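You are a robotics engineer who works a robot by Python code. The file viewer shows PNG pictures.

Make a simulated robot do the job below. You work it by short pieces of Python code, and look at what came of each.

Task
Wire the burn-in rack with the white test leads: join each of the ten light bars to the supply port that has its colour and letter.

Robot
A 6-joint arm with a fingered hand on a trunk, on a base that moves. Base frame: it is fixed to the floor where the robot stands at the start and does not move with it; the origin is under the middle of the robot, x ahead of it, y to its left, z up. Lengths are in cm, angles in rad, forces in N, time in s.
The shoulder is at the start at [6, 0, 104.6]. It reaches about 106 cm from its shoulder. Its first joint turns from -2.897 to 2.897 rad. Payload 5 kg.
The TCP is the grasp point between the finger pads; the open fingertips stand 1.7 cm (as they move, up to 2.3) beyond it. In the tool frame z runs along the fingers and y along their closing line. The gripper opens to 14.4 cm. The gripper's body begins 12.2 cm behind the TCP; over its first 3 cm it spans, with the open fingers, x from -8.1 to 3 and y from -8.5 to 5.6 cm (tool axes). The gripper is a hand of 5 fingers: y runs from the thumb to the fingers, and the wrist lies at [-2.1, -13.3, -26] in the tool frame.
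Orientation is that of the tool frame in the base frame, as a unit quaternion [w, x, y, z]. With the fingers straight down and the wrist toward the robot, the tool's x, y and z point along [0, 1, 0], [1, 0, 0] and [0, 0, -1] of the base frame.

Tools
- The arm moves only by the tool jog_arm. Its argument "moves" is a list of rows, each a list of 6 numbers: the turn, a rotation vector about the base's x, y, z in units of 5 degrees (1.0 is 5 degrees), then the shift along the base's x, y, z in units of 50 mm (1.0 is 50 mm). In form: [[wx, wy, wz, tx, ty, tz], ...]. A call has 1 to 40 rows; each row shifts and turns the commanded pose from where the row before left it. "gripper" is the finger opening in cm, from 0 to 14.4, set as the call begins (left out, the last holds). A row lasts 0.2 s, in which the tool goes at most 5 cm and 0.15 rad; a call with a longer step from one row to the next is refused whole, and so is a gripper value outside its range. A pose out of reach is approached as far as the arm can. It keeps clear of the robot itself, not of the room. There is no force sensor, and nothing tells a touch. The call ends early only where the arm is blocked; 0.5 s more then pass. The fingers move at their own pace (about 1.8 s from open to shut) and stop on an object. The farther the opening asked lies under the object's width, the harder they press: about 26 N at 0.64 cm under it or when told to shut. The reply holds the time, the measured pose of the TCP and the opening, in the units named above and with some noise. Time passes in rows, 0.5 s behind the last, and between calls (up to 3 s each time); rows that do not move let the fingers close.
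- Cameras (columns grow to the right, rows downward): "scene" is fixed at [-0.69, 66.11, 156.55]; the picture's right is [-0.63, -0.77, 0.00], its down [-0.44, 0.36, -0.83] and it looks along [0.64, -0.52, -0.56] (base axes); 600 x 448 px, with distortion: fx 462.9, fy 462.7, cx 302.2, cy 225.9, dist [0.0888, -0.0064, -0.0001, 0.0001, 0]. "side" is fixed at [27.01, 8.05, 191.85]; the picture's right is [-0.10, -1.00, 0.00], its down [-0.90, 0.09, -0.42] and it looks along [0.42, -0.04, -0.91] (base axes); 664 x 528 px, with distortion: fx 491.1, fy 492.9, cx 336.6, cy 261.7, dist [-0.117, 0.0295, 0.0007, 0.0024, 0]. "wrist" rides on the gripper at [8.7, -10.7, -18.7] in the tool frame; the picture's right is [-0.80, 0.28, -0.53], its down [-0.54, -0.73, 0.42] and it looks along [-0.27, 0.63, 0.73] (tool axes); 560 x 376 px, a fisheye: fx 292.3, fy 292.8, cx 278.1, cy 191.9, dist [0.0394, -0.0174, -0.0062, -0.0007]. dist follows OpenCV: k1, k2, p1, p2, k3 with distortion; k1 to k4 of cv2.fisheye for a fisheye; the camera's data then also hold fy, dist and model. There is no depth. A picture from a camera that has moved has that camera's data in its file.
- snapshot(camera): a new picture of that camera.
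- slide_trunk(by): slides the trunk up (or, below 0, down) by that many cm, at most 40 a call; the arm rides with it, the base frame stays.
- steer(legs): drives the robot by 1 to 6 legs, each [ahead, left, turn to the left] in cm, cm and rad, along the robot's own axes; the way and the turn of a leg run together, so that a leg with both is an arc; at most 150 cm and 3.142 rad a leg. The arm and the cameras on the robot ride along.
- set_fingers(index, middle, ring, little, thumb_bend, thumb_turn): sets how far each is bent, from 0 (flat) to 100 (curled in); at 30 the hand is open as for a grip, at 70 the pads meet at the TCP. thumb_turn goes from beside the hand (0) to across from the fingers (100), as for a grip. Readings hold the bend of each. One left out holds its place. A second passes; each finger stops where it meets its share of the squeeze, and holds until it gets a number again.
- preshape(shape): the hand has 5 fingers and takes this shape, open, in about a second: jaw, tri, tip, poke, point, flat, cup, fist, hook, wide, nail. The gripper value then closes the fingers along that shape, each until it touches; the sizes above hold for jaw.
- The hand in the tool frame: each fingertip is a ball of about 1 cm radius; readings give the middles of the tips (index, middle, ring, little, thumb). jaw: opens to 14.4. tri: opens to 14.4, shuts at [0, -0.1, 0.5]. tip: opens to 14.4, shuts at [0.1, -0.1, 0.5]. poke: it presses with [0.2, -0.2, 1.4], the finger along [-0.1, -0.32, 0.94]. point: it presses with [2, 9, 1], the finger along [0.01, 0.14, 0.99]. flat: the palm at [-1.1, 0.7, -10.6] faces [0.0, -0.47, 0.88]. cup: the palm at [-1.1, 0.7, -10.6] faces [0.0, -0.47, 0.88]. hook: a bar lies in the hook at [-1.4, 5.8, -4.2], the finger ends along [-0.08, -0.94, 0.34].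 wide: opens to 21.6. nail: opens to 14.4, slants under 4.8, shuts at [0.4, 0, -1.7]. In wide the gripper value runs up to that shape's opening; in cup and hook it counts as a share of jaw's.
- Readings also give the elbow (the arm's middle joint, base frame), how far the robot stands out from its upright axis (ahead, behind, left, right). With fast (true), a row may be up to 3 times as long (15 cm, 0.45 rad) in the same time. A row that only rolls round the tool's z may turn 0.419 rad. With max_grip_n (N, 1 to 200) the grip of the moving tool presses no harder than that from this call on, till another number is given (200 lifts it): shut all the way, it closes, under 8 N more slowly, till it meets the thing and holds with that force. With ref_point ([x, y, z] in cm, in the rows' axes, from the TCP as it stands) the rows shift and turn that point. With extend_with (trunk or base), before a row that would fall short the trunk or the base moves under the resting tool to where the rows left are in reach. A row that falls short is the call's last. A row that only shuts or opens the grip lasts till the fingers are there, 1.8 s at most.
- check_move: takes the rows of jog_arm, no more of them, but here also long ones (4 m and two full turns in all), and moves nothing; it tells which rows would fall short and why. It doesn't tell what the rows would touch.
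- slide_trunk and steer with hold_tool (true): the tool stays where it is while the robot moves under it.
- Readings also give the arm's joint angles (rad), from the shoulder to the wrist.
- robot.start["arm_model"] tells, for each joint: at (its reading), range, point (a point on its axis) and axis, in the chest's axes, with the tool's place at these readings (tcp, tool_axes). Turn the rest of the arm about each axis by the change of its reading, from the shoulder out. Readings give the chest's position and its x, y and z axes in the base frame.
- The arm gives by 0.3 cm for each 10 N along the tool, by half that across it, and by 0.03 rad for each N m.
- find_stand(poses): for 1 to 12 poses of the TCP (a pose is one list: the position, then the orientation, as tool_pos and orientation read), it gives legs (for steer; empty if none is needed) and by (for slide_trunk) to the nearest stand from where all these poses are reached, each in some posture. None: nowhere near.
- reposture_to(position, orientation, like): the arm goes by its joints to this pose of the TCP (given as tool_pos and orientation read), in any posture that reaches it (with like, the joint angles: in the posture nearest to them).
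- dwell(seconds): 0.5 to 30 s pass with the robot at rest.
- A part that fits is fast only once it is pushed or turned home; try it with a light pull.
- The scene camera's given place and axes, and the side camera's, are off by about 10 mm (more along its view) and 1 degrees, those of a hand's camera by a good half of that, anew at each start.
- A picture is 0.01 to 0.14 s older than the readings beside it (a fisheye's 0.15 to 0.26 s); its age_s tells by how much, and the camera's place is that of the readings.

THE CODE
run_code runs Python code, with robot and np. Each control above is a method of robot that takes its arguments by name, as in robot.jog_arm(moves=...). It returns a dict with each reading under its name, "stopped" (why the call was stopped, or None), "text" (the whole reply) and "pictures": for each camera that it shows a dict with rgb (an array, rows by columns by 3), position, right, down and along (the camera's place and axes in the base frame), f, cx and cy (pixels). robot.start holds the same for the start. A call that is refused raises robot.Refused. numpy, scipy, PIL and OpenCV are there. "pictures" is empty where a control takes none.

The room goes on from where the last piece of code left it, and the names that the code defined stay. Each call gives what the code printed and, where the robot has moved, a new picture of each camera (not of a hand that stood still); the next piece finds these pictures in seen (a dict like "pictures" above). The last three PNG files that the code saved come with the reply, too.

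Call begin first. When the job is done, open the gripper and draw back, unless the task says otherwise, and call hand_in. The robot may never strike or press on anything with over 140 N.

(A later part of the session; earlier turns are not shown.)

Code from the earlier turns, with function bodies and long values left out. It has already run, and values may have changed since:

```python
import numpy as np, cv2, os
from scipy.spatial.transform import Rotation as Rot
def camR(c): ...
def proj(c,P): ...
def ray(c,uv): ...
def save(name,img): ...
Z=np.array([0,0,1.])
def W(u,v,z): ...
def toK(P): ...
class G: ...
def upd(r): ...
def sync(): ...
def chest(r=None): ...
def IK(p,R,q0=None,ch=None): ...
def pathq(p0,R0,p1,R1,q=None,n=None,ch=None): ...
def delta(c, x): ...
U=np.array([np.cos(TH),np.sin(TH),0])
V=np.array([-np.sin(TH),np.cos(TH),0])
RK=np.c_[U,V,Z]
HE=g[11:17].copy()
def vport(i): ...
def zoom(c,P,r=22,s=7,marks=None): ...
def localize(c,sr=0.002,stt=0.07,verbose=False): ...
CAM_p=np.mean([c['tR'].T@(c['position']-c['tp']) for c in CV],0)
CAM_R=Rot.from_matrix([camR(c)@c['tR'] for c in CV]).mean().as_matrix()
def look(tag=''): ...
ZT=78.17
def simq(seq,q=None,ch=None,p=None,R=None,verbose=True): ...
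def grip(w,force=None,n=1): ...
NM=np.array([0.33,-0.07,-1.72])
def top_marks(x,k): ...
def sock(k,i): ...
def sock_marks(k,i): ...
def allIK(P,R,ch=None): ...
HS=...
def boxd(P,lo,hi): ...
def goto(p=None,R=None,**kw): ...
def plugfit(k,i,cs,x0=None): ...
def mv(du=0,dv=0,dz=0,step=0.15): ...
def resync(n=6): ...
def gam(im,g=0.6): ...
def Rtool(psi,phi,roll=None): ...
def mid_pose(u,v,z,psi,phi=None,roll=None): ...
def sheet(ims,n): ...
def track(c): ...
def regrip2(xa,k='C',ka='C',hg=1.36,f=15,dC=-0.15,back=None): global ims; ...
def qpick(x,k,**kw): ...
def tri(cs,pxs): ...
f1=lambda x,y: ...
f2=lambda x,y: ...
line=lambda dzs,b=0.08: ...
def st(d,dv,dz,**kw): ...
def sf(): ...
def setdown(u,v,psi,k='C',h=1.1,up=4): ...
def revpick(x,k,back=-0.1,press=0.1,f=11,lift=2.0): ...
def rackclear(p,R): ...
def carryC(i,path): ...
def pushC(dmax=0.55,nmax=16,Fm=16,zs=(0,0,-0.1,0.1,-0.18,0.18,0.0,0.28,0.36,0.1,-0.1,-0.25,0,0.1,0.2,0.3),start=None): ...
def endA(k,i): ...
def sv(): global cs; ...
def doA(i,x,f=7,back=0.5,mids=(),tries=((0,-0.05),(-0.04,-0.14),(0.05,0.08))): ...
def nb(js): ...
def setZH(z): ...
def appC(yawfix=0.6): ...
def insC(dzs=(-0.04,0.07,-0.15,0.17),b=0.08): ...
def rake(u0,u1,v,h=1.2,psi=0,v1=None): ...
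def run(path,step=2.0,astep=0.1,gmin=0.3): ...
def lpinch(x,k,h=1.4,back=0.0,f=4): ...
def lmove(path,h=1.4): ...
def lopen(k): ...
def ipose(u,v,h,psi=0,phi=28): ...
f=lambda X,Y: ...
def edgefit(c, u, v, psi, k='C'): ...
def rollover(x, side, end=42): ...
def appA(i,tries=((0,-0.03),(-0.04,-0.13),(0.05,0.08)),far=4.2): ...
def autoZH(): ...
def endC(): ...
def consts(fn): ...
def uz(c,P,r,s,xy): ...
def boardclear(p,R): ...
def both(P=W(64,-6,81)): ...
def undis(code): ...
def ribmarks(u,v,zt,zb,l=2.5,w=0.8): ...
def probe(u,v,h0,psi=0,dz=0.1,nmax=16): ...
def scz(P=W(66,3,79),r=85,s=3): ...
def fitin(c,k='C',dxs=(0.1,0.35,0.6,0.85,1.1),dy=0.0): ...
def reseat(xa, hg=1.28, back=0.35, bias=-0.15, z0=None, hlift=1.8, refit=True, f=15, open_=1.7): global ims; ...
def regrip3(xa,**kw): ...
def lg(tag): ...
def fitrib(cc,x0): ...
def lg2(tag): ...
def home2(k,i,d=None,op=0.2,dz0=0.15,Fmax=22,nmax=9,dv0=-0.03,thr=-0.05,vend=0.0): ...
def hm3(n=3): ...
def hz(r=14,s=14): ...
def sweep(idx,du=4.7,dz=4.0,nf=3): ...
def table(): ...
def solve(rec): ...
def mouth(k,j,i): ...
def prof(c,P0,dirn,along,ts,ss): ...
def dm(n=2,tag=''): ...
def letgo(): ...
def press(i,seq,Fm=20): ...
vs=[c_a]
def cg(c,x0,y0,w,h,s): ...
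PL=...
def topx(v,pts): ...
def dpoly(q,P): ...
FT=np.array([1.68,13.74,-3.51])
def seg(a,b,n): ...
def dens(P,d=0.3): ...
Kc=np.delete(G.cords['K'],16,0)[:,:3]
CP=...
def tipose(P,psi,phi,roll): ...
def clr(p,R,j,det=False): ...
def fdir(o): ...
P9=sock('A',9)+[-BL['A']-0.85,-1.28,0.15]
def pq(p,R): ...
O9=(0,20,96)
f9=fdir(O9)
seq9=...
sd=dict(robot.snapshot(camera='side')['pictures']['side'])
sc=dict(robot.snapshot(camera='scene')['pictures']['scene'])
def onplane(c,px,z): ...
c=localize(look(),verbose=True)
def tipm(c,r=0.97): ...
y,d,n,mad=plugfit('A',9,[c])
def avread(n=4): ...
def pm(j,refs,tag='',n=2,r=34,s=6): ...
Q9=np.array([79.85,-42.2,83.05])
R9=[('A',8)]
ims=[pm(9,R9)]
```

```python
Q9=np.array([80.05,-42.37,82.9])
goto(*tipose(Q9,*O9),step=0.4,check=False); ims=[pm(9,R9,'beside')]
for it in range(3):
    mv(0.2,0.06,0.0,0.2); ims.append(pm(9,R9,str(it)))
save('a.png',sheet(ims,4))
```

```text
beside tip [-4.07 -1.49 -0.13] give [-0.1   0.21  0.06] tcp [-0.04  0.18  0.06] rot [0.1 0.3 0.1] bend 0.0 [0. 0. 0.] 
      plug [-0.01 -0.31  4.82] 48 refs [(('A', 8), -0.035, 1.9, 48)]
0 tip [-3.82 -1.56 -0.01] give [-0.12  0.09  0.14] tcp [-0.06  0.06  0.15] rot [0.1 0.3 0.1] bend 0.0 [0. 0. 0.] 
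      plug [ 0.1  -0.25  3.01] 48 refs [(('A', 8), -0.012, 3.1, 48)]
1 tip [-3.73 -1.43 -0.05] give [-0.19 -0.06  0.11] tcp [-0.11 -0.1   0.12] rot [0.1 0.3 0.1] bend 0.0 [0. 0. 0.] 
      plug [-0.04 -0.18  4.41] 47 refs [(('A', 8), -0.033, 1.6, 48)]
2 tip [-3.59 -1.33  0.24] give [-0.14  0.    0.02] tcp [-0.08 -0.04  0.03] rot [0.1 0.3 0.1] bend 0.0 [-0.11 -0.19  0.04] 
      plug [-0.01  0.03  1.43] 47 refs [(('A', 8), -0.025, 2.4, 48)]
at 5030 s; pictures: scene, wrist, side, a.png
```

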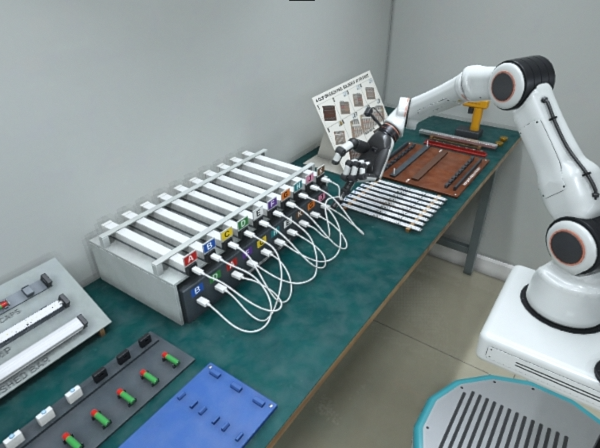

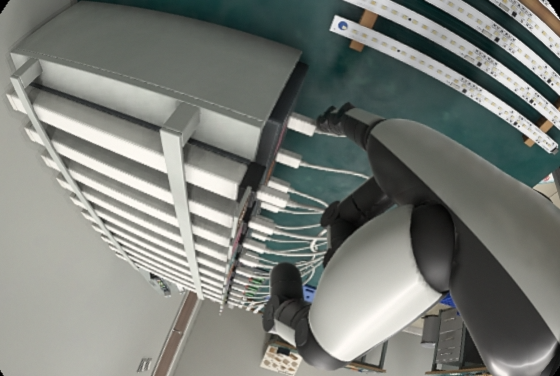

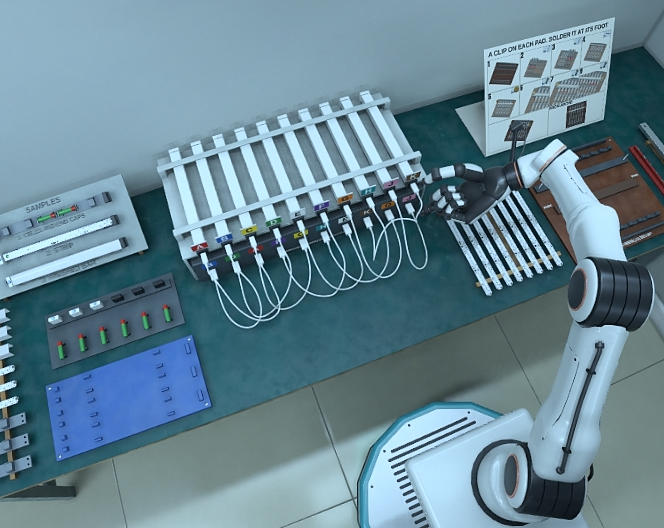

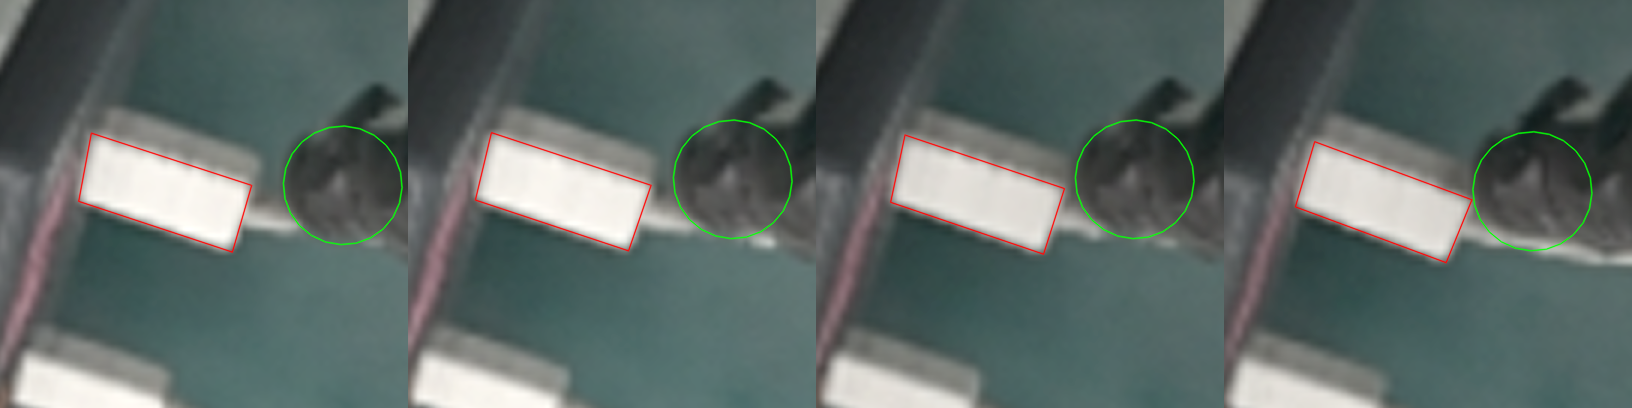

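```python
def rawcam(c):
    c1=delta(c,HE); c1['n']=0; c1['TR']=camR(c1).T@CAM_R; c1['Tp']=c1['position']-c1['TR']@CAM_p; return c1
def pm(j,refs,tag='',n=3,r=34,s=6):
    p,R=avread(2); cs=[rawcam(look()) for _ in range(n)]; c=cs[-1]; tip=np.array(G.last['fingertips'][0])
    o={}
    for kk,jj in [('A',j)]+refs:
        fits=[plugfit(kk,jj,[q]) for q in cs]; o[kk,jj]=(np.mean([f[1] for f in fits],0),fits[-1][2],fits[-1][0])
    d=o['A',j][0]; G.pmo=o; G.c=c; ref=o[refs[0]][0]
    give=toK(p+R@FT-(G.cp+G.cR@FT)); G.give=give; rot=np.degrees(toK(Rot.from_matrix(R@G.cR.T).as_rotvec()))
    vt=np.mean([toK(q['Tp']+q['TR']@tip) for q in cs],0)-sock('A',j)-np.array([ref[0]+0.06,ref[1],0]); cm=toK(G.cp+G.cR@FT)-sock('A',j)
    G.rel=d-ref; G.vt=vt
    print(tag,'cmd',cm.round(2),'tip',vt.round(2),'tcp give',toK(p-G.cp).round(2),'rot',rot.round(1),'finger',G.last['bend'][0],(tip-FT).round(2),'| rel',[((d-v[0])[[0,1,3]].round(3),v[1]) for k,v in o.items() if k!=('A',j)],o['A',j][1])
    return gam(zoom(c,W(*sock('A',j))-2.2*U,r,s,top_marks(o['A',j][2],'A')[:1]+tipm(c)),0.8)
ims=[pm(9,R9,'now')]
for it in range(3):
    mv(0.2,0.09,0.03,0.2); ims.append(pm(9,R9,str(it)))
save('a.png',sheet(ims,4))
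```

```text
now cmd [-3.35 -1.51 -0.23] tip [-3.66 -1.37  0.24] tcp give [-0.08 -0.04  0.03] rot [0.1 0.3 0.1] finger 0.0 [-0.11 -0.19  0.04] | rel [(array([-0.018, -0.009, -1.731]), 48)] 47
0 cmd [-3.15 -1.42 -0.2 ] tip [-3.42 -1.17  0.12] tcp give [-0.14  0.02  0.12] rot [0.1 0.4 0.1] finger 1.0 [-0.06 -0.11  0.06] | rel [(array([-0.04 ,  0.159, -5.812]), 48)] 44
1 cmd [-2.95 -1.33 -0.17] tip [-3.31 -1.02  0.05] tcp give [-0.15 -0.16  0.  ] rot [-0.2  0.5  0. ] finger 1.0 [-0.15 -0.13  0.09] | rel [(array([-0.035,  0.253, -7.673]), 48)] 44
2 cmd [-2.75 -1.24 -0.14] tip [-2.92 -1.02  0.14] tcp give [-0.14 -0.04  0.16] rot [-0.1  0.3  0.1] finger 0.0 [ 0.   -0.13  0.13] | rel [(array([-0.051,  0.311, -9.147]), 47)] 40
at 5037 s; pictures: scene, wrist, side, a.png
```

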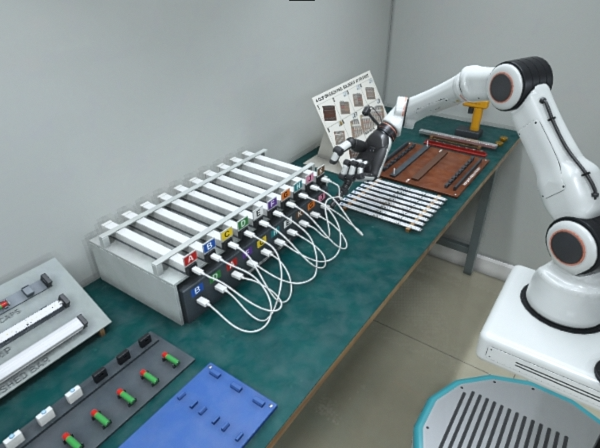

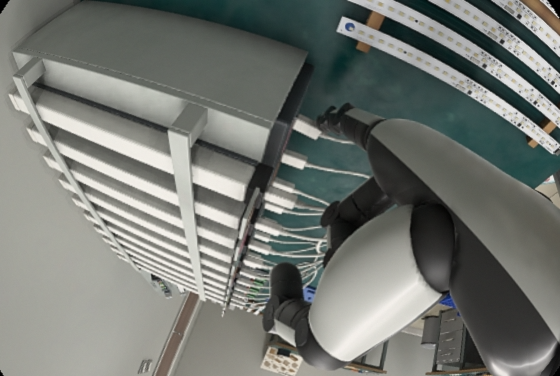

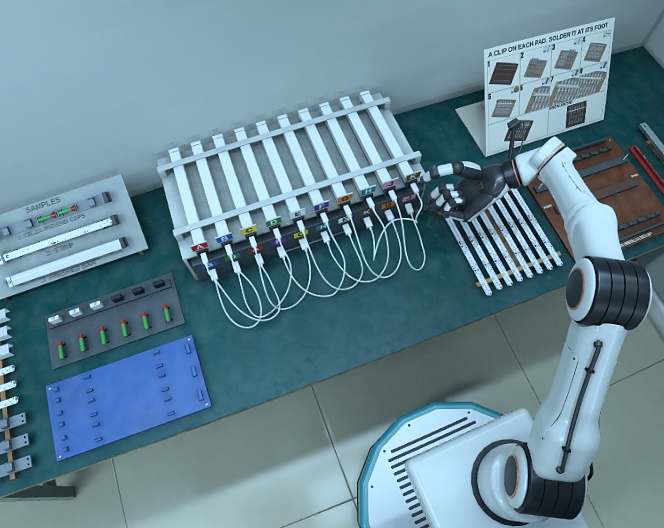

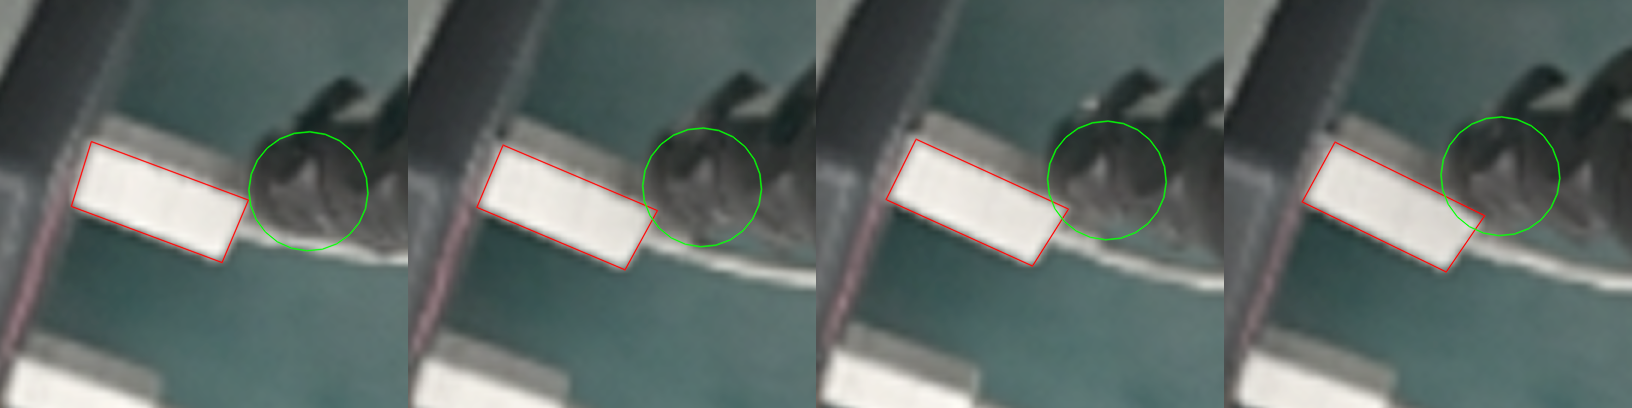

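```python
ims=[]
mv(-0.3,-0.2,0,0.2); ims.append(pm(9,R9,'back1'))
mv(-0.4,-0.25,0,0.2); ims.append(pm(9,R9,'back2'))
mv(-0.6,-0.3,0.1,0.3); ims.append(pm(9,R9,'back3'))
save('a.png',sheet(ims,4)); save('b.png',gam(zoom(G.c,W(*sock('A',9))-2.6*U,40,12),0.7))
```

```text
back1 cmd [-3.05 -1.44 -0.14] tip [-3.15 -1.22  0.07] tcp give [ 0.01 -0.08  0.05] rot [0.1 0.3 0. ] finger 0.0 [ 0.05 -0.11  0.05] | rel [(array([-0.06 ,  0.265, -8.652]), 48)] 43
back2 cmd [-3.45 -1.69 -0.14] tip [-3.52 -1.61  0.22] tcp give [-0.04 -0.07  0.1 ] rot [0.1 0.3 0.1] finger 0.0 [ 0.05 -0.11  0.05] | rel [(array([-0.057,  0.236, -6.03 ]), 48)] 48
back3 cmd [-4.05 -1.99 -0.04] tip [-4.18 -1.75  0.29] tcp give [-0.06  0.01  0.18] rot [0.2 0.2 0.2] finger 0.0 [ 0.05 -0.11  0.05] | rel [(array([-0.073,  0.241, -5.065]), 48)] 48
at 5042 s; pictures: scene, wrist, side, a.png, b.png
```

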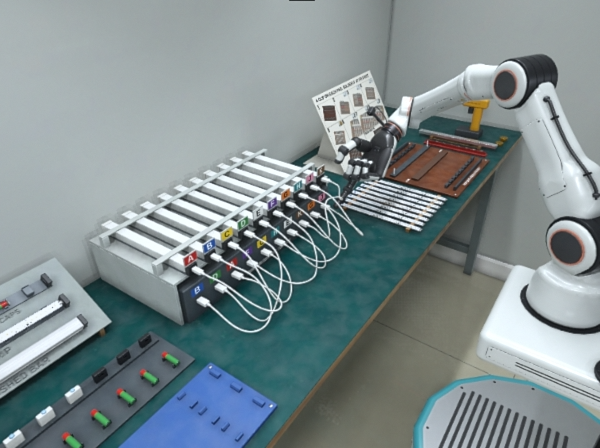

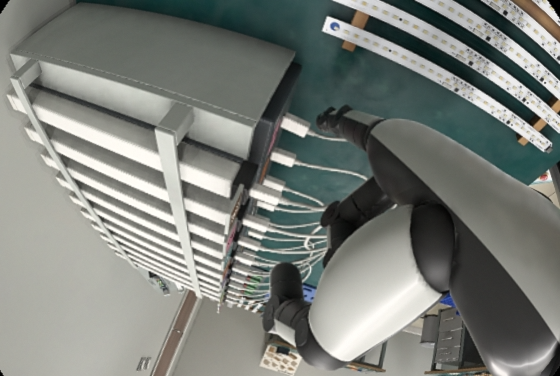

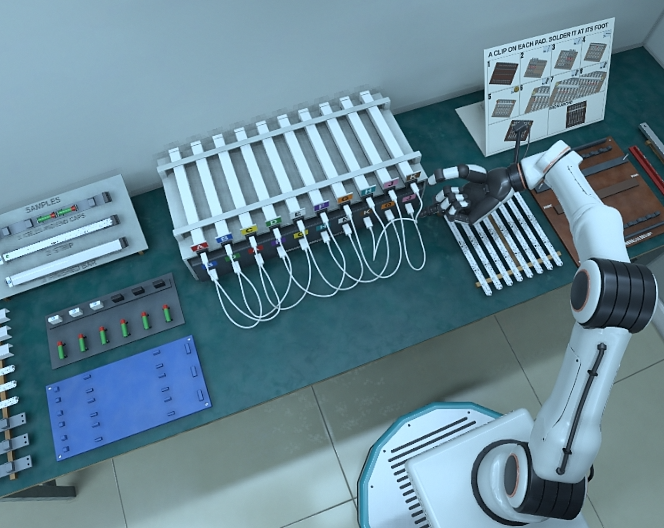

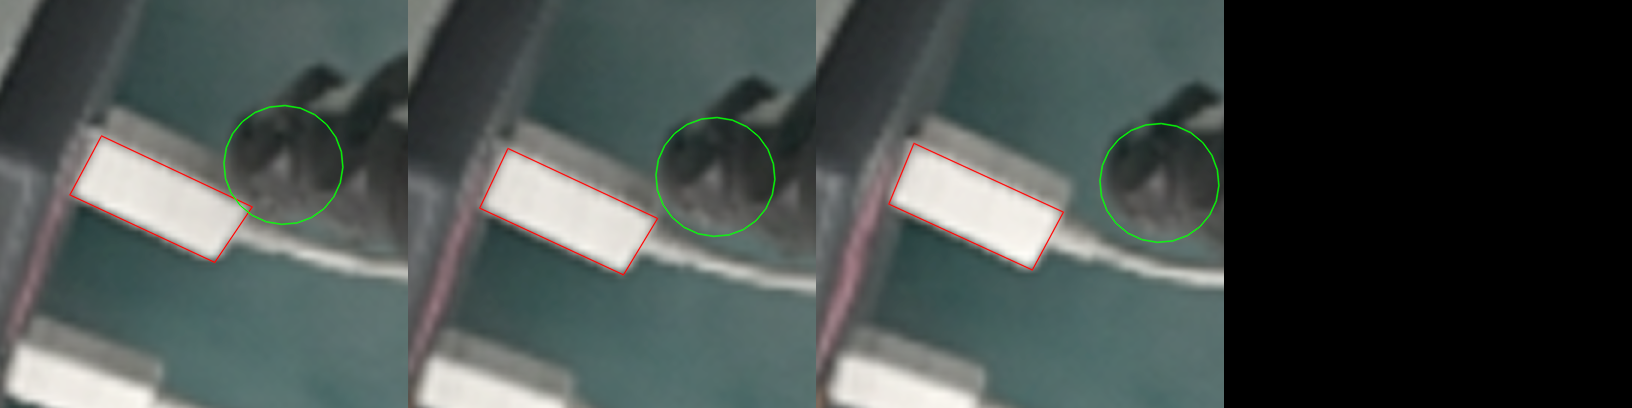

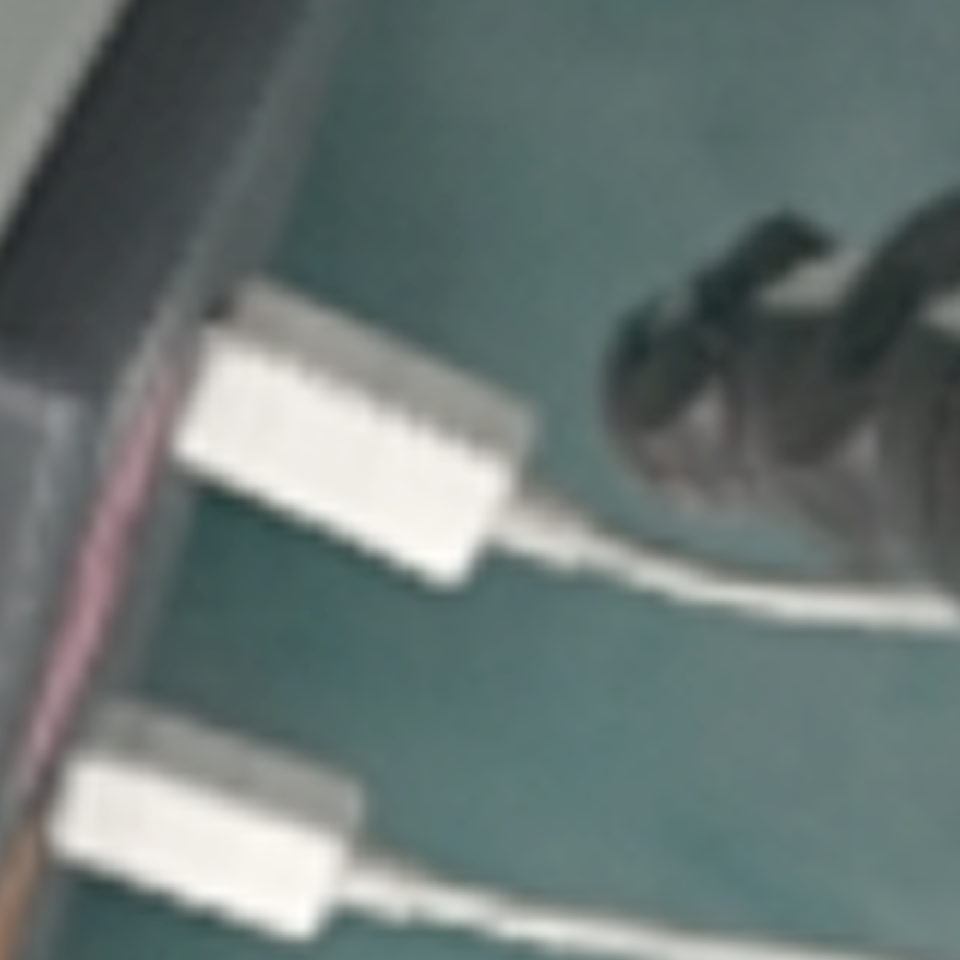

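```python
goto(*tipose(Q9-8*f9-[0.5,0,0],*O9),step=1.5)
PL['Jl']=[[(392,255),(500,300),(580,350),(660,410)],[(1232,278),(1270,350),(1295,420),(1315,485)],[(562,1085),(574,1160),(577,1250),(570,1340),(545,1405),(495,1435),(450,1405)],[(1327,1055),(1320,1170),(1305,1300),(1260,1400),(1170,1438),(1095,1390),(1067,1280)]]
L=PL['Jl']; out=[]
for px in topx(2,L[2]):
    d=ray(vs[2],[px])[0]; ts=np.arange(25,52,0.05); P=vs[2]['position']+ts[:,None]*d; ok=(P[:,2]>ZT)&(P[:,2]<86)&(toK(P)[:,0]<82)
    e=dpoly(proj(vs[3],P),topx(3,L[3]))**2+1e3*~ok; j=np.argmin(e); out.append(np.r_[toK(P[j]),np.sqrt(e[j])])
print(np.round(out,1)); G.cords['Jl']=np.array(out)
HN=np.vstack([seg(HS[0],HS[1],3),seg(HS[1],HS[2],4),seg(HS[2],HS[4],6),seg(HS[5],HS[6],4),seg(HS[6],HS[7],5),seg(HS[7],HS[8],4),seg(HS[9],HS[10],4),seg(HS[11],HS[12],4),HS[13:]]); HN[:7,1]-=0.9*np.array([1,1,1,1,.9,.8,.6]); HN[13:20,1]+=0.9*np.array([1,1,1,1,1,.8,.6])
Jl=dens(np.vstack([G.cords['Jl'][:,:3],G.cords['J'][-1:,:3]])); Jl=Jl[Jl[:,0]<77.5]
CP2=np.vstack([CP[~((np.abs(CP[:,1]-vport(9))<0.1)&(CP[:,2]<84))],Jl])
def clrN(p,R,j,det=False,H=HN):
    P=toK(p+H[:,:3]@R.T); r=H[:,3]; out={'rack':(boxd(P,np.array([84,-47.3,70]),np.array([115,18,96.3]))-r).min(),'bench':(P[:,2]-r).min()-ZT,'strips':(boxd(P,np.array([54,-73,70]),np.array([86,-48,ZT+1.7]))-r).min()}
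    D=np.linalg.norm(P[:,None]-CP2[None],axis=2)-r[:,None]-0.2; out['cord']=D.min(); a,b=np.unravel_index(D.argmin(),D.shape)
    for k in 'AC':
        for i in range(6,10):
            if (k,i)==('A',j): continue
            s=sock(k,i); w={'A':0.8,'C':0.63}[k]; out[k+str(i)]=(boxd(P,s-[2.8,w,0.4],s+[0,w,0.4])-r).min()
    n=min(out,key=out.get); return (round(out[n],2),n,H[a].round(1),CP2[b].round(1),{k:round(v,1) for k,v in out.items() if v<1.5}) if det else out[n]
res=[]; P=sock('A',9)+[-3.6,0,0.1]
for psi in range(-30,71,10):
    for phi in range(0,71,10):
        for roll in range(-20,71,10):
            p,R=mid_pose(*P,psi,phi,roll); res.append((clrN(p,R,9),psi,phi,roll))
res=np.array(res); q=res[np.argsort(-res[:,0])[:12]]
for a in q: print(a.round(2),clrN(*mid_pose(*P,*a[1:]),9,True))
```

```text
[[ 79.7 -40.9  82.7   0. ]
 [ 76.9 -41.2  81.9   0. ]
 [ 74.1 -41.4  80.3   0. ]
 [ 70.8 -40.8  79.6   0. ]
 [ 68.1 -39.1  80.7   0. ]
 [ 67.6 -37.6  79.3   0.5]
 [ 67.5 -35.2  82.8   0. ]]
[  0.91  30.    50.   -10.  ] (0.91, 'rack', array([ 0.3, -4.5, -2.7,  1.2]), array([ 77.4, -34.9,  82.9]), {'rack': 0.9, 'strips': 1.2, 'cord': 1.0})
[ 0.83 30.   50.    0.  ] (0.83, 'strips', array([ 0.8, -5.8, -9.8,  2. ]), array([ 75.4, -38.3,  89.2]), {'rack': 0.9, 'strips': 0.8, 'cord': 0.8})
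[  0.64  30.    40.   -10.  ] (0.64, 'cord', array([ 0.8, -5.8, -9.8,  2. ]), array([ 75.4, -38.3,  89.2]), {'rack': 0.9, 'cord': 0.6})
[  0.54  30.    50.   -20.  ] (0.54, 'cord', array([ 0.3, -6.2, -6.3,  1.5]), array([ 74.3, -34.9,  82.5]), {'rack': 1.0, 'cord': 0.5})
[  0.53  40.    50.   -20.  ] (0.53, 'rack', array([ 0.3, -2.3, -2.1,  1.1]), array([ 77.5, -41.1,  82.1]), {'rack': 0.5, 'cord': 1.1})
[ 0.52 20.   50.    0.  ] (0.52, 'cord', array([ 0.8, -5.8, -9.8,  2. ]), array([ 75.4, -38.3,  89.2]), {'rack': 1.4, 'strips': 1.5, 'cord': 0.5})
[  0.47  30.    60.   -20.  ] (0.47, 'strips', array([ 0.3, -6.2, -6.3,  1.5]), array([ 73.7, -34.9,  82.3]), {'rack': 1.1, 'strips': 0.5, 'cord': 0.6})
[  0.43  40.    60.   -20.  ] (0.43, 'strips', array([ 0.3, -2.3, -2.1,  1.1]), array([ 77.5, -41.1,  82.1]), {'rack': 0.6, 'strips': 0.4, 'cord': 1.0})
[ 0.4 20.  60.   0. ] (0.4, 'cord', array([-3.6,  0.3, -5.4,  1. ]), array([ 75.9, -41.2,  81.4]), {'rack': 1.5, 'bench': 1.0, 'strips': 1.0, 'cord': 0.4})
[  0.38  20.    60.   -10.  ] (0.38, 'cord', array([ 0.3, -5. , -3.9,  1.3]), array([ 76.8, -34.9,  82.9]), {'strips': 0.8, 'cord': 0.4})
[  0.38  20.    50.   -10.  ] (0.38, 'cord', array([ 0.3, -5. , -3.9,  1.3]), array([ 77.1, -34.9,  82.9]), {'rack': 1.5, 'cord': 0.4})
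[  0.37  40.    40.   -20.  ] (0.37, 'rack', array([ 0.3, -2.3, -2.1,  1.1]), array([ 77.5, -41.1,  82.1]), {'rack': 0.4, 'cord': 1.1})
at 5044 s; pictures: scene, wrist, side
```

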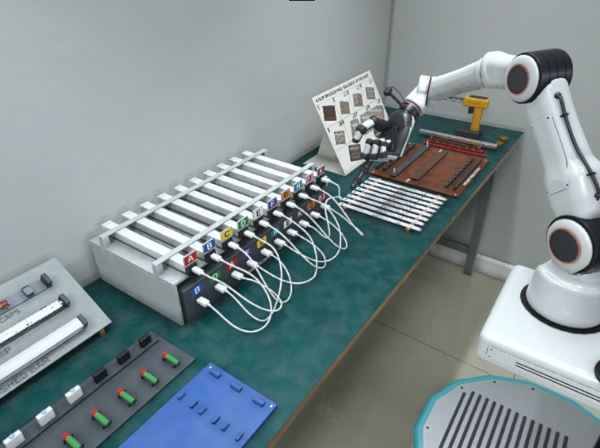

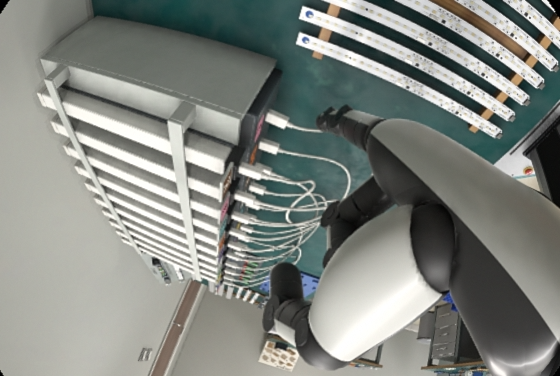

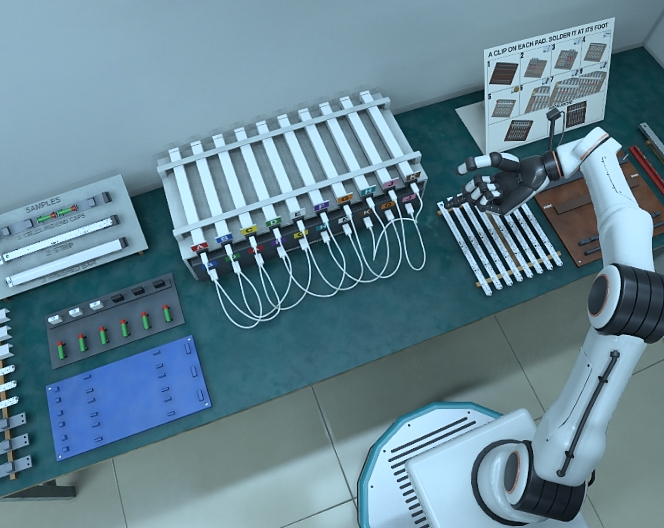

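```python
for psi in (0,5,10,15,20):
    res=[]
    for phi in range(40,81,4):
        for roll in range(-16,45,4):
            p,R=mid_pose(*P,psi,phi,roll); res.append((clrN(p,R,9),psi,phi,roll))
    res=np.array(res); q=res[np.argsort(-res[:,0])[:3]]
    for a in q: print(a.round(2),clrN(*mid_pose(*P,*a[1:]),9,True))
```

```text
[-0.35  0.   56.   12.  ] (-0.35, 'cord', array([ 0.8, -5.8, -9.8,  2. ]), array([ 73.9, -34.3,  89.8]), {'bench': 1.0, 'cord': -0.3, 'A8': 1.0})
[-0.36  0.   52.   12.  ] (-0.36, 'cord', array([ 0.8, -5.8, -9.8,  2. ]), array([ 74.4, -34.4,  90.1]), {'bench': 1.5, 'cord': -0.4, 'A8': 1.0})
[-0.38  0.   52.   16.  ] (-0.38, 'cord', array([ 0.8, -5.8, -9.8,  2. ]), array([ 75.9, -37.3,  90.2]), {'bench': 1.3, 'cord': -0.4, 'A8': 1.2})
[-0.12  5.   52.   12.  ] (-0.12, 'cord', array([ 0.8, -5.8, -9.8,  2. ]), array([ 75.6, -37.8,  89.7]), {'bench': 1.5, 'cord': -0.1, 'A8': 1.3})
[-0.17  5.   52.    8.  ] (-0.17, 'cord', array([ 0.8, -5.8, -9.8,  2. ]), array([ 73.9, -34.3,  89.8]), {'cord': -0.2, 'A8': 1.1})
[-0.24  5.   48.    8.  ] (-0.24, 'cord', array([ 0.8, -5.8, -9.8,  2. ]), array([ 74.4, -34.4,  90.1]), {'cord': -0.2, 'A8': 1.1})
[ 0.13 10.   52.    8.  ] (0.13, 'cord', array([ 0.8, -5.8, -9.8,  2. ]), array([ 75.5, -38.1,  89.4]), {'cord': 0.1, 'A8': 1.5})
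[ 0.08 10.   52.    4.  ] (0.08, 'cord', array([ 0.8, -5.8, -9.8,  2. ]), array([ 73.5, -34.2,  89.5]), {'cord': 0.1, 'A8': 1.4})
[-0.04 10.   48.    4.  ] (-0.04, 'cord', array([ 0.8, -5.8, -9.8,  2. ]), array([ 73.9, -34.3,  89.8]), {'cord': -0.0, 'A8': 1.4})
[ 0.41 15.   52.    0.  ] (0.41, 'cord', array([ 0.8, -5.8, -9.8,  2. ]), array([ 73. , -34.2,  89.2]), {'cord': 0.4})
[ 0.38 15.   52.    4.  ] (0.38, 'cord', array([ 0.8, -5.8, -9.8,  2. ]), array([ 75.4, -38.3,  89.2]), {'cord': 0.4})
[ 0.29 15.   56.   -4.  ] (0.29, 'cord', array([-3.6,  0.3, -5.4,  1. ]), array([ 75.9, -41.2,  81.4]), {'cord': 0.3})
[ 0.7 20.  52.   0. ] (0.7, 'cord', array([ 0.8, -5.8, -9.8,  2. ]), array([ 75.4, -38.3,  89.2]), {'rack': 1.5, 'strips': 1.3, 'cord': 0.7})
[ 0.61 20.   56.   -4.  ] (0.61, 'cord', array([ 0.3, -4.5, -2.7,  1.2]), array([ 78.2, -34.9,  83. ]), {'rack': 1.5, 'strips': 1.0, 'cord': 0.6})
[ 0.6 20.  52.  -4. ] (0.6, 'cord', array([ 0.3, -4.5, -2.7,  1.2]), array([ 78.2, -34.9,  83. ]), {'rack': 1.5, 'strips': 1.4, 'cord': 0.6})
at 5044 s; pictures: none, as the robot has not moved
```

```python
from scipy.spatial import cKDTree
import heapq
Jn=dens(np.array([[81.2,-40.45,83.1],[80.0,-40.4,82.9],[77.5,-40.8,82.1]]))
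TR_=cKDTree(np.vstack([CP2,Jn]))
def Hopen(g):
    H=HN.copy(); w=np.array([1,1,1,1,.9,.8,.6]); H[:7,1]+=g/2*w; H[13:20,1]-=g/2*np.array([1,1,1,1,1,.8,.6]); return H
print(HN[[0,13]])
def clrV(Pm,o,H):
    R=RK.T@Rtool(*o); off=(H[:,:3]-NM)@R.T; P=Pm[:,None]+off[None]; r=H[:,3][None]; Pf=P.reshape(-1,3); sh=P.shape[:2]
    d=TR_.query(Pf)[0].reshape(sh)-r-0.2; hard=np.minimum(boxd(Pf,np.array([84,-47.3,70]),np.array([115,18,96.3])),boxd(Pf,np.array([54,-73,70]),np.array([86,-48,ZT+1.7]))); hard=np.minimum(hard,Pf[:,2]-ZT)
    for k in 'AC':
        for i in (7,8,9):
            s=sock(k,i); hard=np.minimum(hard,boxd(Pf,s-[2.85,0.8,0.4],s+[0,0.8,0.4])+(0.35 if (k,i)==('A',9) else 0))
    return np.minimum(d.min(1),(hard.reshape(sh)-r).min(1)-0.35)
OS=[(8,52,8),(14,52,4),(20,52,0),(26,52,-2),(32,52,-4)]; H=Hopen(1.2)
us=np.arange(79.8,67,-0.5); vv=np.arange(-40.4,-52,-0.5); zz=np.arange(83.2,92,0.5)
Pm=np.stack(np.meshgrid(us,vv,zz,indexing='ij'),-1); C=np.stack([clrV(Pm.reshape(-1,3),o,H).reshape(Pm.shape[:3]) for o in OS])
print('goal',C[:,0,0,0].round(2))
import itertools
nb_=[d for d in itertools.product((-1,0,1),repeat=4) if any(d)]; pq_=[(0,(0,0,0,0))]; best={(0,0,0,0):0}; par={}
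while pq_:
    g,n=heapq.heappop(pq_)
    if g>best[n]: continue
    if C[n]>3.5: break
    for d in nb_:
        m=tuple(a+b for a,b in zip(n,d))
        if min(m)<0 or any(a>=b for a,b in zip(m,C.shape)): continue
        g2=g+np.linalg.norm(np.array(d)*[0.8,1,1,1])*(1+12*np.exp(-3*C[m]))
        if g2<best.get(m,1e18): best[m]=g2; par[m]=n; heapq.heappush(pq_,(g2,m))
path=[n]
while path[-1] in par: path.append(par[path[-1]])
for n in path: print(OS[n[0]],Pm[n[1:]].round(1),C[n].round(2))
```

```text
[[ 0.4   1.1  -1.6   0.95]
 [ 0.3  -1.2  -1.8   1.05]]
goal [-0.12  0.04 -0.14 -0.32 -0.5 ]
(32, 52, -4) [ 75.3 -44.9  86.7] 3.58
(32, 52, -4) [ 75.8 -44.4  86.2] 3.16
(32, 52, -4) [ 76.3 -43.9  85.7] 2.66
(32, 52, -4) [ 76.8 -43.4  85.7] 2.61
(32, 52, -4) [ 77.3 -42.9  85.7] 2.15
(26, 52, -2) [ 77.8 -42.4  85.2] 1.7
(20, 52, 0) [ 78.3 -41.9  84.7] 1.24
(14, 52, 4) [ 78.8 -41.4  84.2] 0.74
(14, 52, 4) [ 79.3 -40.9  83.7] 0.51
(8, 52, 8) [ 79.8 -40.4  83.2] -0.12
at 5044 s; pictures: none, as the robot has not moved
```

```python
ON=(10,52,7)
seqA=[tipose((73,-51,95),*O9),tipose((70,-52,98),15,25,60),tipose((72,-56,99),25,35,28),mid_pose(66,-50,99,32,45,0),mid_pose(72,-48,90,32,52,-4),mid_pose(77.3,-42.9,85.7,32,52,-4),mid_pose(78.8,-41.4,84.2,14,52,4),mid_pose(80.8,-40.6,83.2,*ON)]
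print(simq(seqA)); print([round(clr(p,R,9),1) for p,R in seqA[:4]])
cp0,cR0=chest()
for du,dv,dz in [(0,0,-15),(0,10,-15),(0,20,-15),(-5,10,-15),(0,10,-25),(-8,20,-15)]:
    ch=(cp0+du*U+dv*V+dz*Z,cR0); sols=allIK(*seqA[-1],ch); print(du,dv,dz,[(q.round(2),round(m,2)) for q,m in sols])
```

```text
[ 72.622 -48.585 109.07 ] [0.734 0.525 0.    1.378 0.203 2.109 0.403] E 0.00 marg 0.75 q6min 1.98 wrist [ 61.756 -73.559 119.818]
[ 67.312 -42.119 107.954] [0.541 0.125 0.    1.655 0.005 1.646 0.53 ] E 0.00 marg 0.82 q6min 1.65 wrist [ 58.221 -58.002 130.81 ]
[ 66.689 -43.102 102.061] [ 0.411 -0.163  0.     2.083  0.055  0.855  0.696] E 0.00 marg 0.48 q6min 0.86 wrist [ 50.638 -48.038 126.046]
[ 66.871 -49.539  97.55 ] [ 0.526 -0.209  0.     2.434  1.712  0.238 -0.946] E 0.00 marg 0.13 q6min 0.24 wrist [ 42.972 -48.789 114.45 ]
[ 73.063 -47.527  88.689] [ 0.422  0.166  0.     2.431  2.69   0.667 -2.077] E 0.00 marg 0.11 q6min 0.30 wrist [ 47.03  -46.968 102.079]
[ 78.363 -42.427  84.389] [ 0.242  0.355  0.     2.322  2.965  0.747 -2.268] E 0.00 marg -0.10 q6min 0.69 wrist [ 52.33  -41.868  97.779]
[ 79.913 -41.1    82.879] [ 0.043  0.391  0.     2.245  3.722  0.683 -2.53 ] E 0.00 marg -0.86 q6min 0.68 wrist [ 55.811 -34.467  98.125]
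[ 81.919 -40.31   81.882] [ 0.003  0.448  0.     2.16   3.902  0.662 -2.589] E 0.00 marg -1.04 q6min 0.66 wrist [ 58.48  -32.815  97.749]
False
[9.0, 9.0, 9.0, 9.0]
0 0 -15 [(array([ 0.  ,  0.14,  0.  ,  2.11,  1.69, -0.52,  0.15]), 0.45)]
0 10 -15 [(array([ 0.23,  0.16,  0.  ,  2.08,  1.46, -0.31,  0.13]), 0.48)]
0 20 -15 [(array([ 0.44,  0.24,  0.  ,  1.98,  1.11, -0.12,  0.25]), 0.58), (array([ 0.44,  0.24,  0.  ,  1.98, -2.09,  0.12, -2.95]), 0.05)]
-5 10 -15 [(array([ 0.21,  0.28,  0.  ,  1.92,  1.62, -0.33, -0.02]), 0.64), (array([ 0.21,  0.28,  0.  ,  1.92, -1.68,  0.33,  2.96]), 0.05)]
0 10 -25 [(array([ 0.23,  0.03,  0.  ,  1.97, -1.05,  0.38,  2.25]), 0.6), (array([ 0.23,  0.03,  0.  ,  1.97,  2.28, -0.38, -0.7 ]), 0.58)]
-8 20 -15 [(array([ 0.38,  0.42,  0.  ,  1.73, -1.4 ,  0.17,  2.65]), 0.35), (array([ 0.38,  0.42,  0.  ,  1.73,  1.82, -0.17, -0.4 ]), 0.84)]
at 5044 s; pictures: none, as the robot has not moved
```

```python
seqB=[mid_pose(66,-50,99,32,25,0)]+seqA[3:]
out=[]
for du in (0,-8):
  for dv in (-15,0,12,24,36,48):
    for dz in (-15,-28,-40):
        ch=(cp0+du*U+dv*V+dz*Z,cR0); p,R=seqB[0]; q,e=IK(p,R,[0.3,0.1,0,1.8,0,1,0],ch); Em=e; mm=9; q6=9
        for P_,Rn in seqB[1:]:
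            Q,E,m=pathq(p,R,P_,Rn,q,n=3,ch=ch); q=Q[-1]; p,R=P_,Rn; Em=max(Em,E); mm=min(mm,m); q6=min(q6,Q[:,5].min())
        out.append((min(mm,q6)-10*Em,du,dv,dz,mm,q6,q))
for o in sorted(out,key=lambda a:-a[0])[:10]: print(np.round(o[:6],2),o[6].round(2))
```

```text
[  0.66   0.   -15.   -40.     0.7    0.66] [-0.33  0.02  0.    1.61 -1.19  1.15  2.12]
[  0.63  -8.   -15.   -40.     0.89   0.63] [-0.28  0.24  0.    1.34 -1.15  1.14  2.04]
[  0.6   0.   24.  -40.    0.6   0.6] [ 0.52  0.11  0.    1.51 -0.22  0.64  1.15]
[  0.53  -8.    12.   -40.     0.73   0.53] [ 0.24  0.21  0.    1.38 -0.64  0.75  1.59]
[  0.52   0.    12.   -40.     0.84   0.52] [ 0.28 -0.02  0.    1.65 -0.6   0.69  1.57]
[  0.47  -8.     0.   -40.     0.95   0.47] [ 0.01  0.17  0.    1.43 -0.91  0.89  1.86]
[  0.47   0.     0.   -40.     0.73   0.47] [ 0.   -0.06  0.    1.69 -0.93  0.86  1.9 ]
[  0.4    0.    36.   -28.     0.74   0.4 ] [0.71 0.33 0.   1.52 0.28 0.4  0.69]
[  0.4    0.   -15.   -28.     0.4    0.42] [-0.33  0.06  0.    1.86 -1.32  0.95  2.48]
[  0.38  -8.   -15.   -28.     0.6    0.38] [-0.28  0.27  0.    1.6  -1.27  0.93  2.4 ]
at 5044 s; pictures: none, as the robot has not moved
```

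```python
pre=[seqA[0],seqA[1],tipose((72,-56,99),25,25,28),mid_pose(66,-48,100,32,25,0)]
ok=simq(pre); print(ok)
if ok:
    for p,R in pre: goto(p,R,step=2.5,astep=0.1)
    r=upd(robot.preshape(shape='nail')); grip(1.2,20,3); upd(robot.dwell(seconds=2)); print(G.last['shape'],G.last['grip_width'],G.last['bend'],G.last['fingertips'])
    r=upd(robot.steer(legs=[[0,24,0]],hold_tool=True)); print(r['stopped'],r['robot x, y, heading'])
    r=upd(robot.slide_trunk(by=-38,hold_tool=True)); print(r['stopped'],r['trunk travel left (down, up)'])
    sync(); resync(); c=localize(look(),verbose=True); print(simq(seqA[3:]))
```

```text
[ 72.622 -48.585 109.07 ] [0.734 0.525 0.    1.378 0.203 2.109 0.403] E 0.00 marg 0.75 q6min 1.98 wrist [ 61.756 -73.559 119.818]
[ 67.312 -42.119 107.954] [0.541 0.125 0.    1.655 0.005 1.646 0.53 ] E 0.00 marg 0.82 q6min 1.65 wrist [ 58.221 -58.002 130.81 ]
[ 66.065 -43.366 102.015] [ 0.376 -0.093  0.     1.959 -0.145  1.045  0.673] E 0.00 marg 0.61 q6min 1.05 wrist [ 53.918 -47.82  128.281]
[ 66.4   -47.833  98.302] [ 0.311 -0.22   0.     2.266 -0.52   0.432  1.091] E 0.00 marg 0.30 q6min 0.43 wrist [ 48.42  -43.385 120.978]
True
nail 1.2 [73.0, 93.0, 95.0, 96.0, 51.0, 100.0] [[0.42, 1.6, -1.56], [-1.25, -0.52, -6.75], [-3.49, -1.06, -7.79], [-5.19, -1.16, -8.78], [0.31, -1.82, -1.76]]
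None [10.63, -6.99, 0.277]
None [-3.8, 55.2]
resync [-0.1   0.06 -0.07] [ 0. -0.  0.] sd [0.004 0.005 0.007]
loc n 84 mad 0.16 tcp [ 66.288 -47.657  98.301] -read [-0.028  0.004 -0.049] -cmd [-0.028 -0.002 -0.056]
[ 66.871 -49.539  97.55 ] [ 0.971  0.207  0.     1.018  0.231  1.361 -0.074] E 0.00 marg 0.73 q6min 1.36 wrist [ 42.972 -48.789 114.45 ]
[ 73.063 -47.527  88.689] [ 0.883  0.13   0.     1.428  0.62   0.902 -0.171] E 0.00 marg 1.11 q6min 0.90 wrist [ 47.03  -46.968 102.079]
[ 78.363 -42.427  84.389] [ 0.734  0.126  0.     1.537  0.662  0.688 -0.08 ] E 0.00 marg 1.03 q6min 0.69 wrist [ 52.33  -41.868  97.779]
[ 79.913 -41.1    82.879] [ 0.569  0.081  0.     1.582 -0.024  0.547  0.916] E 0.00 marg 0.98 q6min 0.54 wrist [ 55.811 -34.467  98.125]
[ 81.919 -40.31   81.882] [ 0.512  0.124  0.     1.54  -0.216  0.584  1.169] E 0.00 marg 1.03 q6min 0.58 wrist [ 58.48  -32.815  97.749]
True
at 5071 s; pictures: scene, wrist, side
```

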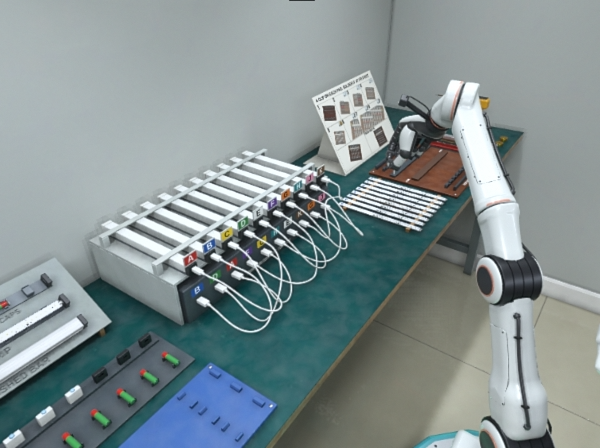

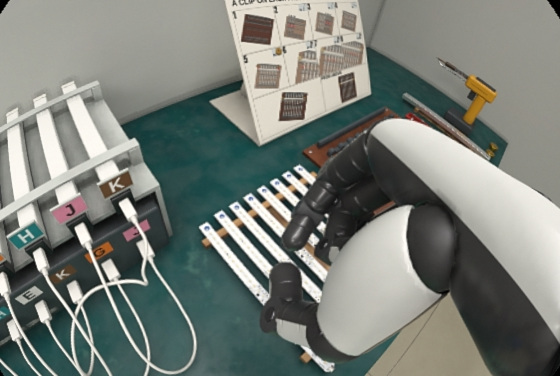

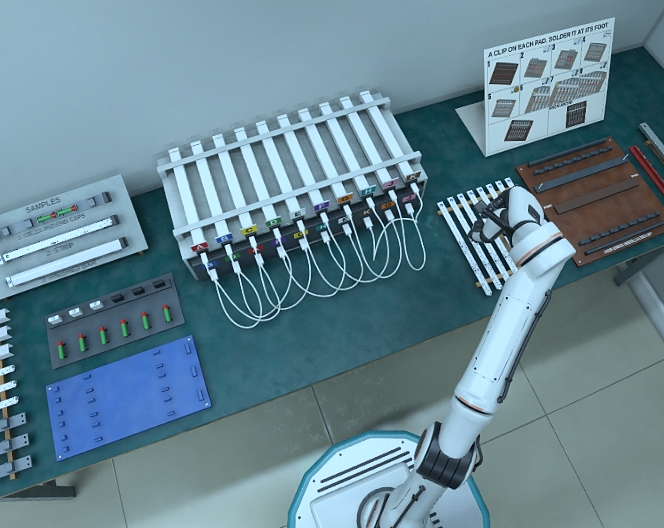

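```python
for p,R in seqA[3:5]: goto(p,R,step=2,astep=0.08)
goto(*mid_pose(75.3,-44.9,86.7,32,52,-4),step=1); robot.dwell(seconds=0.5); c1=localize(look(),verbose=True)
goto(*mid_pose(77.3,-42.9,85.7,28,52,-3),step=0.7); robot.dwell(seconds=0.5); c=localize(look(),verbose=True)
for cc in (c1,c):
    for k,j in (('A',9),('A',8),('C',9)):
        y,d,n,mad=plugfit(k,j,[cc]); print(k,j,d.round(2),n,mad)
def cmarks(): return [(np.repeat(np.array([W(*q) for q in dens(G.cords[n][:,:3] if n!='K' else Kc,1.0)]),2,0)[1:-1],(255,0,255)) for n in ('K','J','Jl')]
y=plugfit('A',9,[c])[0]
save('a.png',gam(zoom(c,W(78,-39,85),90,5,top_marks(y,'A')[:1]+sock_marks('A',9)+cmarks()),0.8))
```

```text
loc n 92 mad 0.1 tcp [ 76.402 -44.37   85.363] -read [ 0.094  0.019 -0.037] -cmd [ 0.039  0.056 -0.027]
loc n 83 mad 0.11 tcp [ 78.395 -42.443  84.445] -read [ 0.086  0.079 -0.015] -cmd [0.012 0.039 0.059]
A 9 [-0.03  0.17  0.01 -4.99  0.66 -0.16] 48 0.09
A 8 [-0.05 -0.04  0.01  0.84  1.99  0.36] 40 0.17
C 9 [ 0.13  0.02 -0.    0.34  2.41 -0.36] 45 0.11
A 9 [-0.02  0.17  0.01 -4.53  0.   -0.5 ] 40 0.15
A 8 [-0.03 -0.03  0.01  0.54  1.76  0.17] 42 0.14
C 9 [ 0.09  0.01  0.01  1.04  3.41 -0.58] 35 0.25
at 5078 s; pictures: scene, wrist, side, a.png
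```

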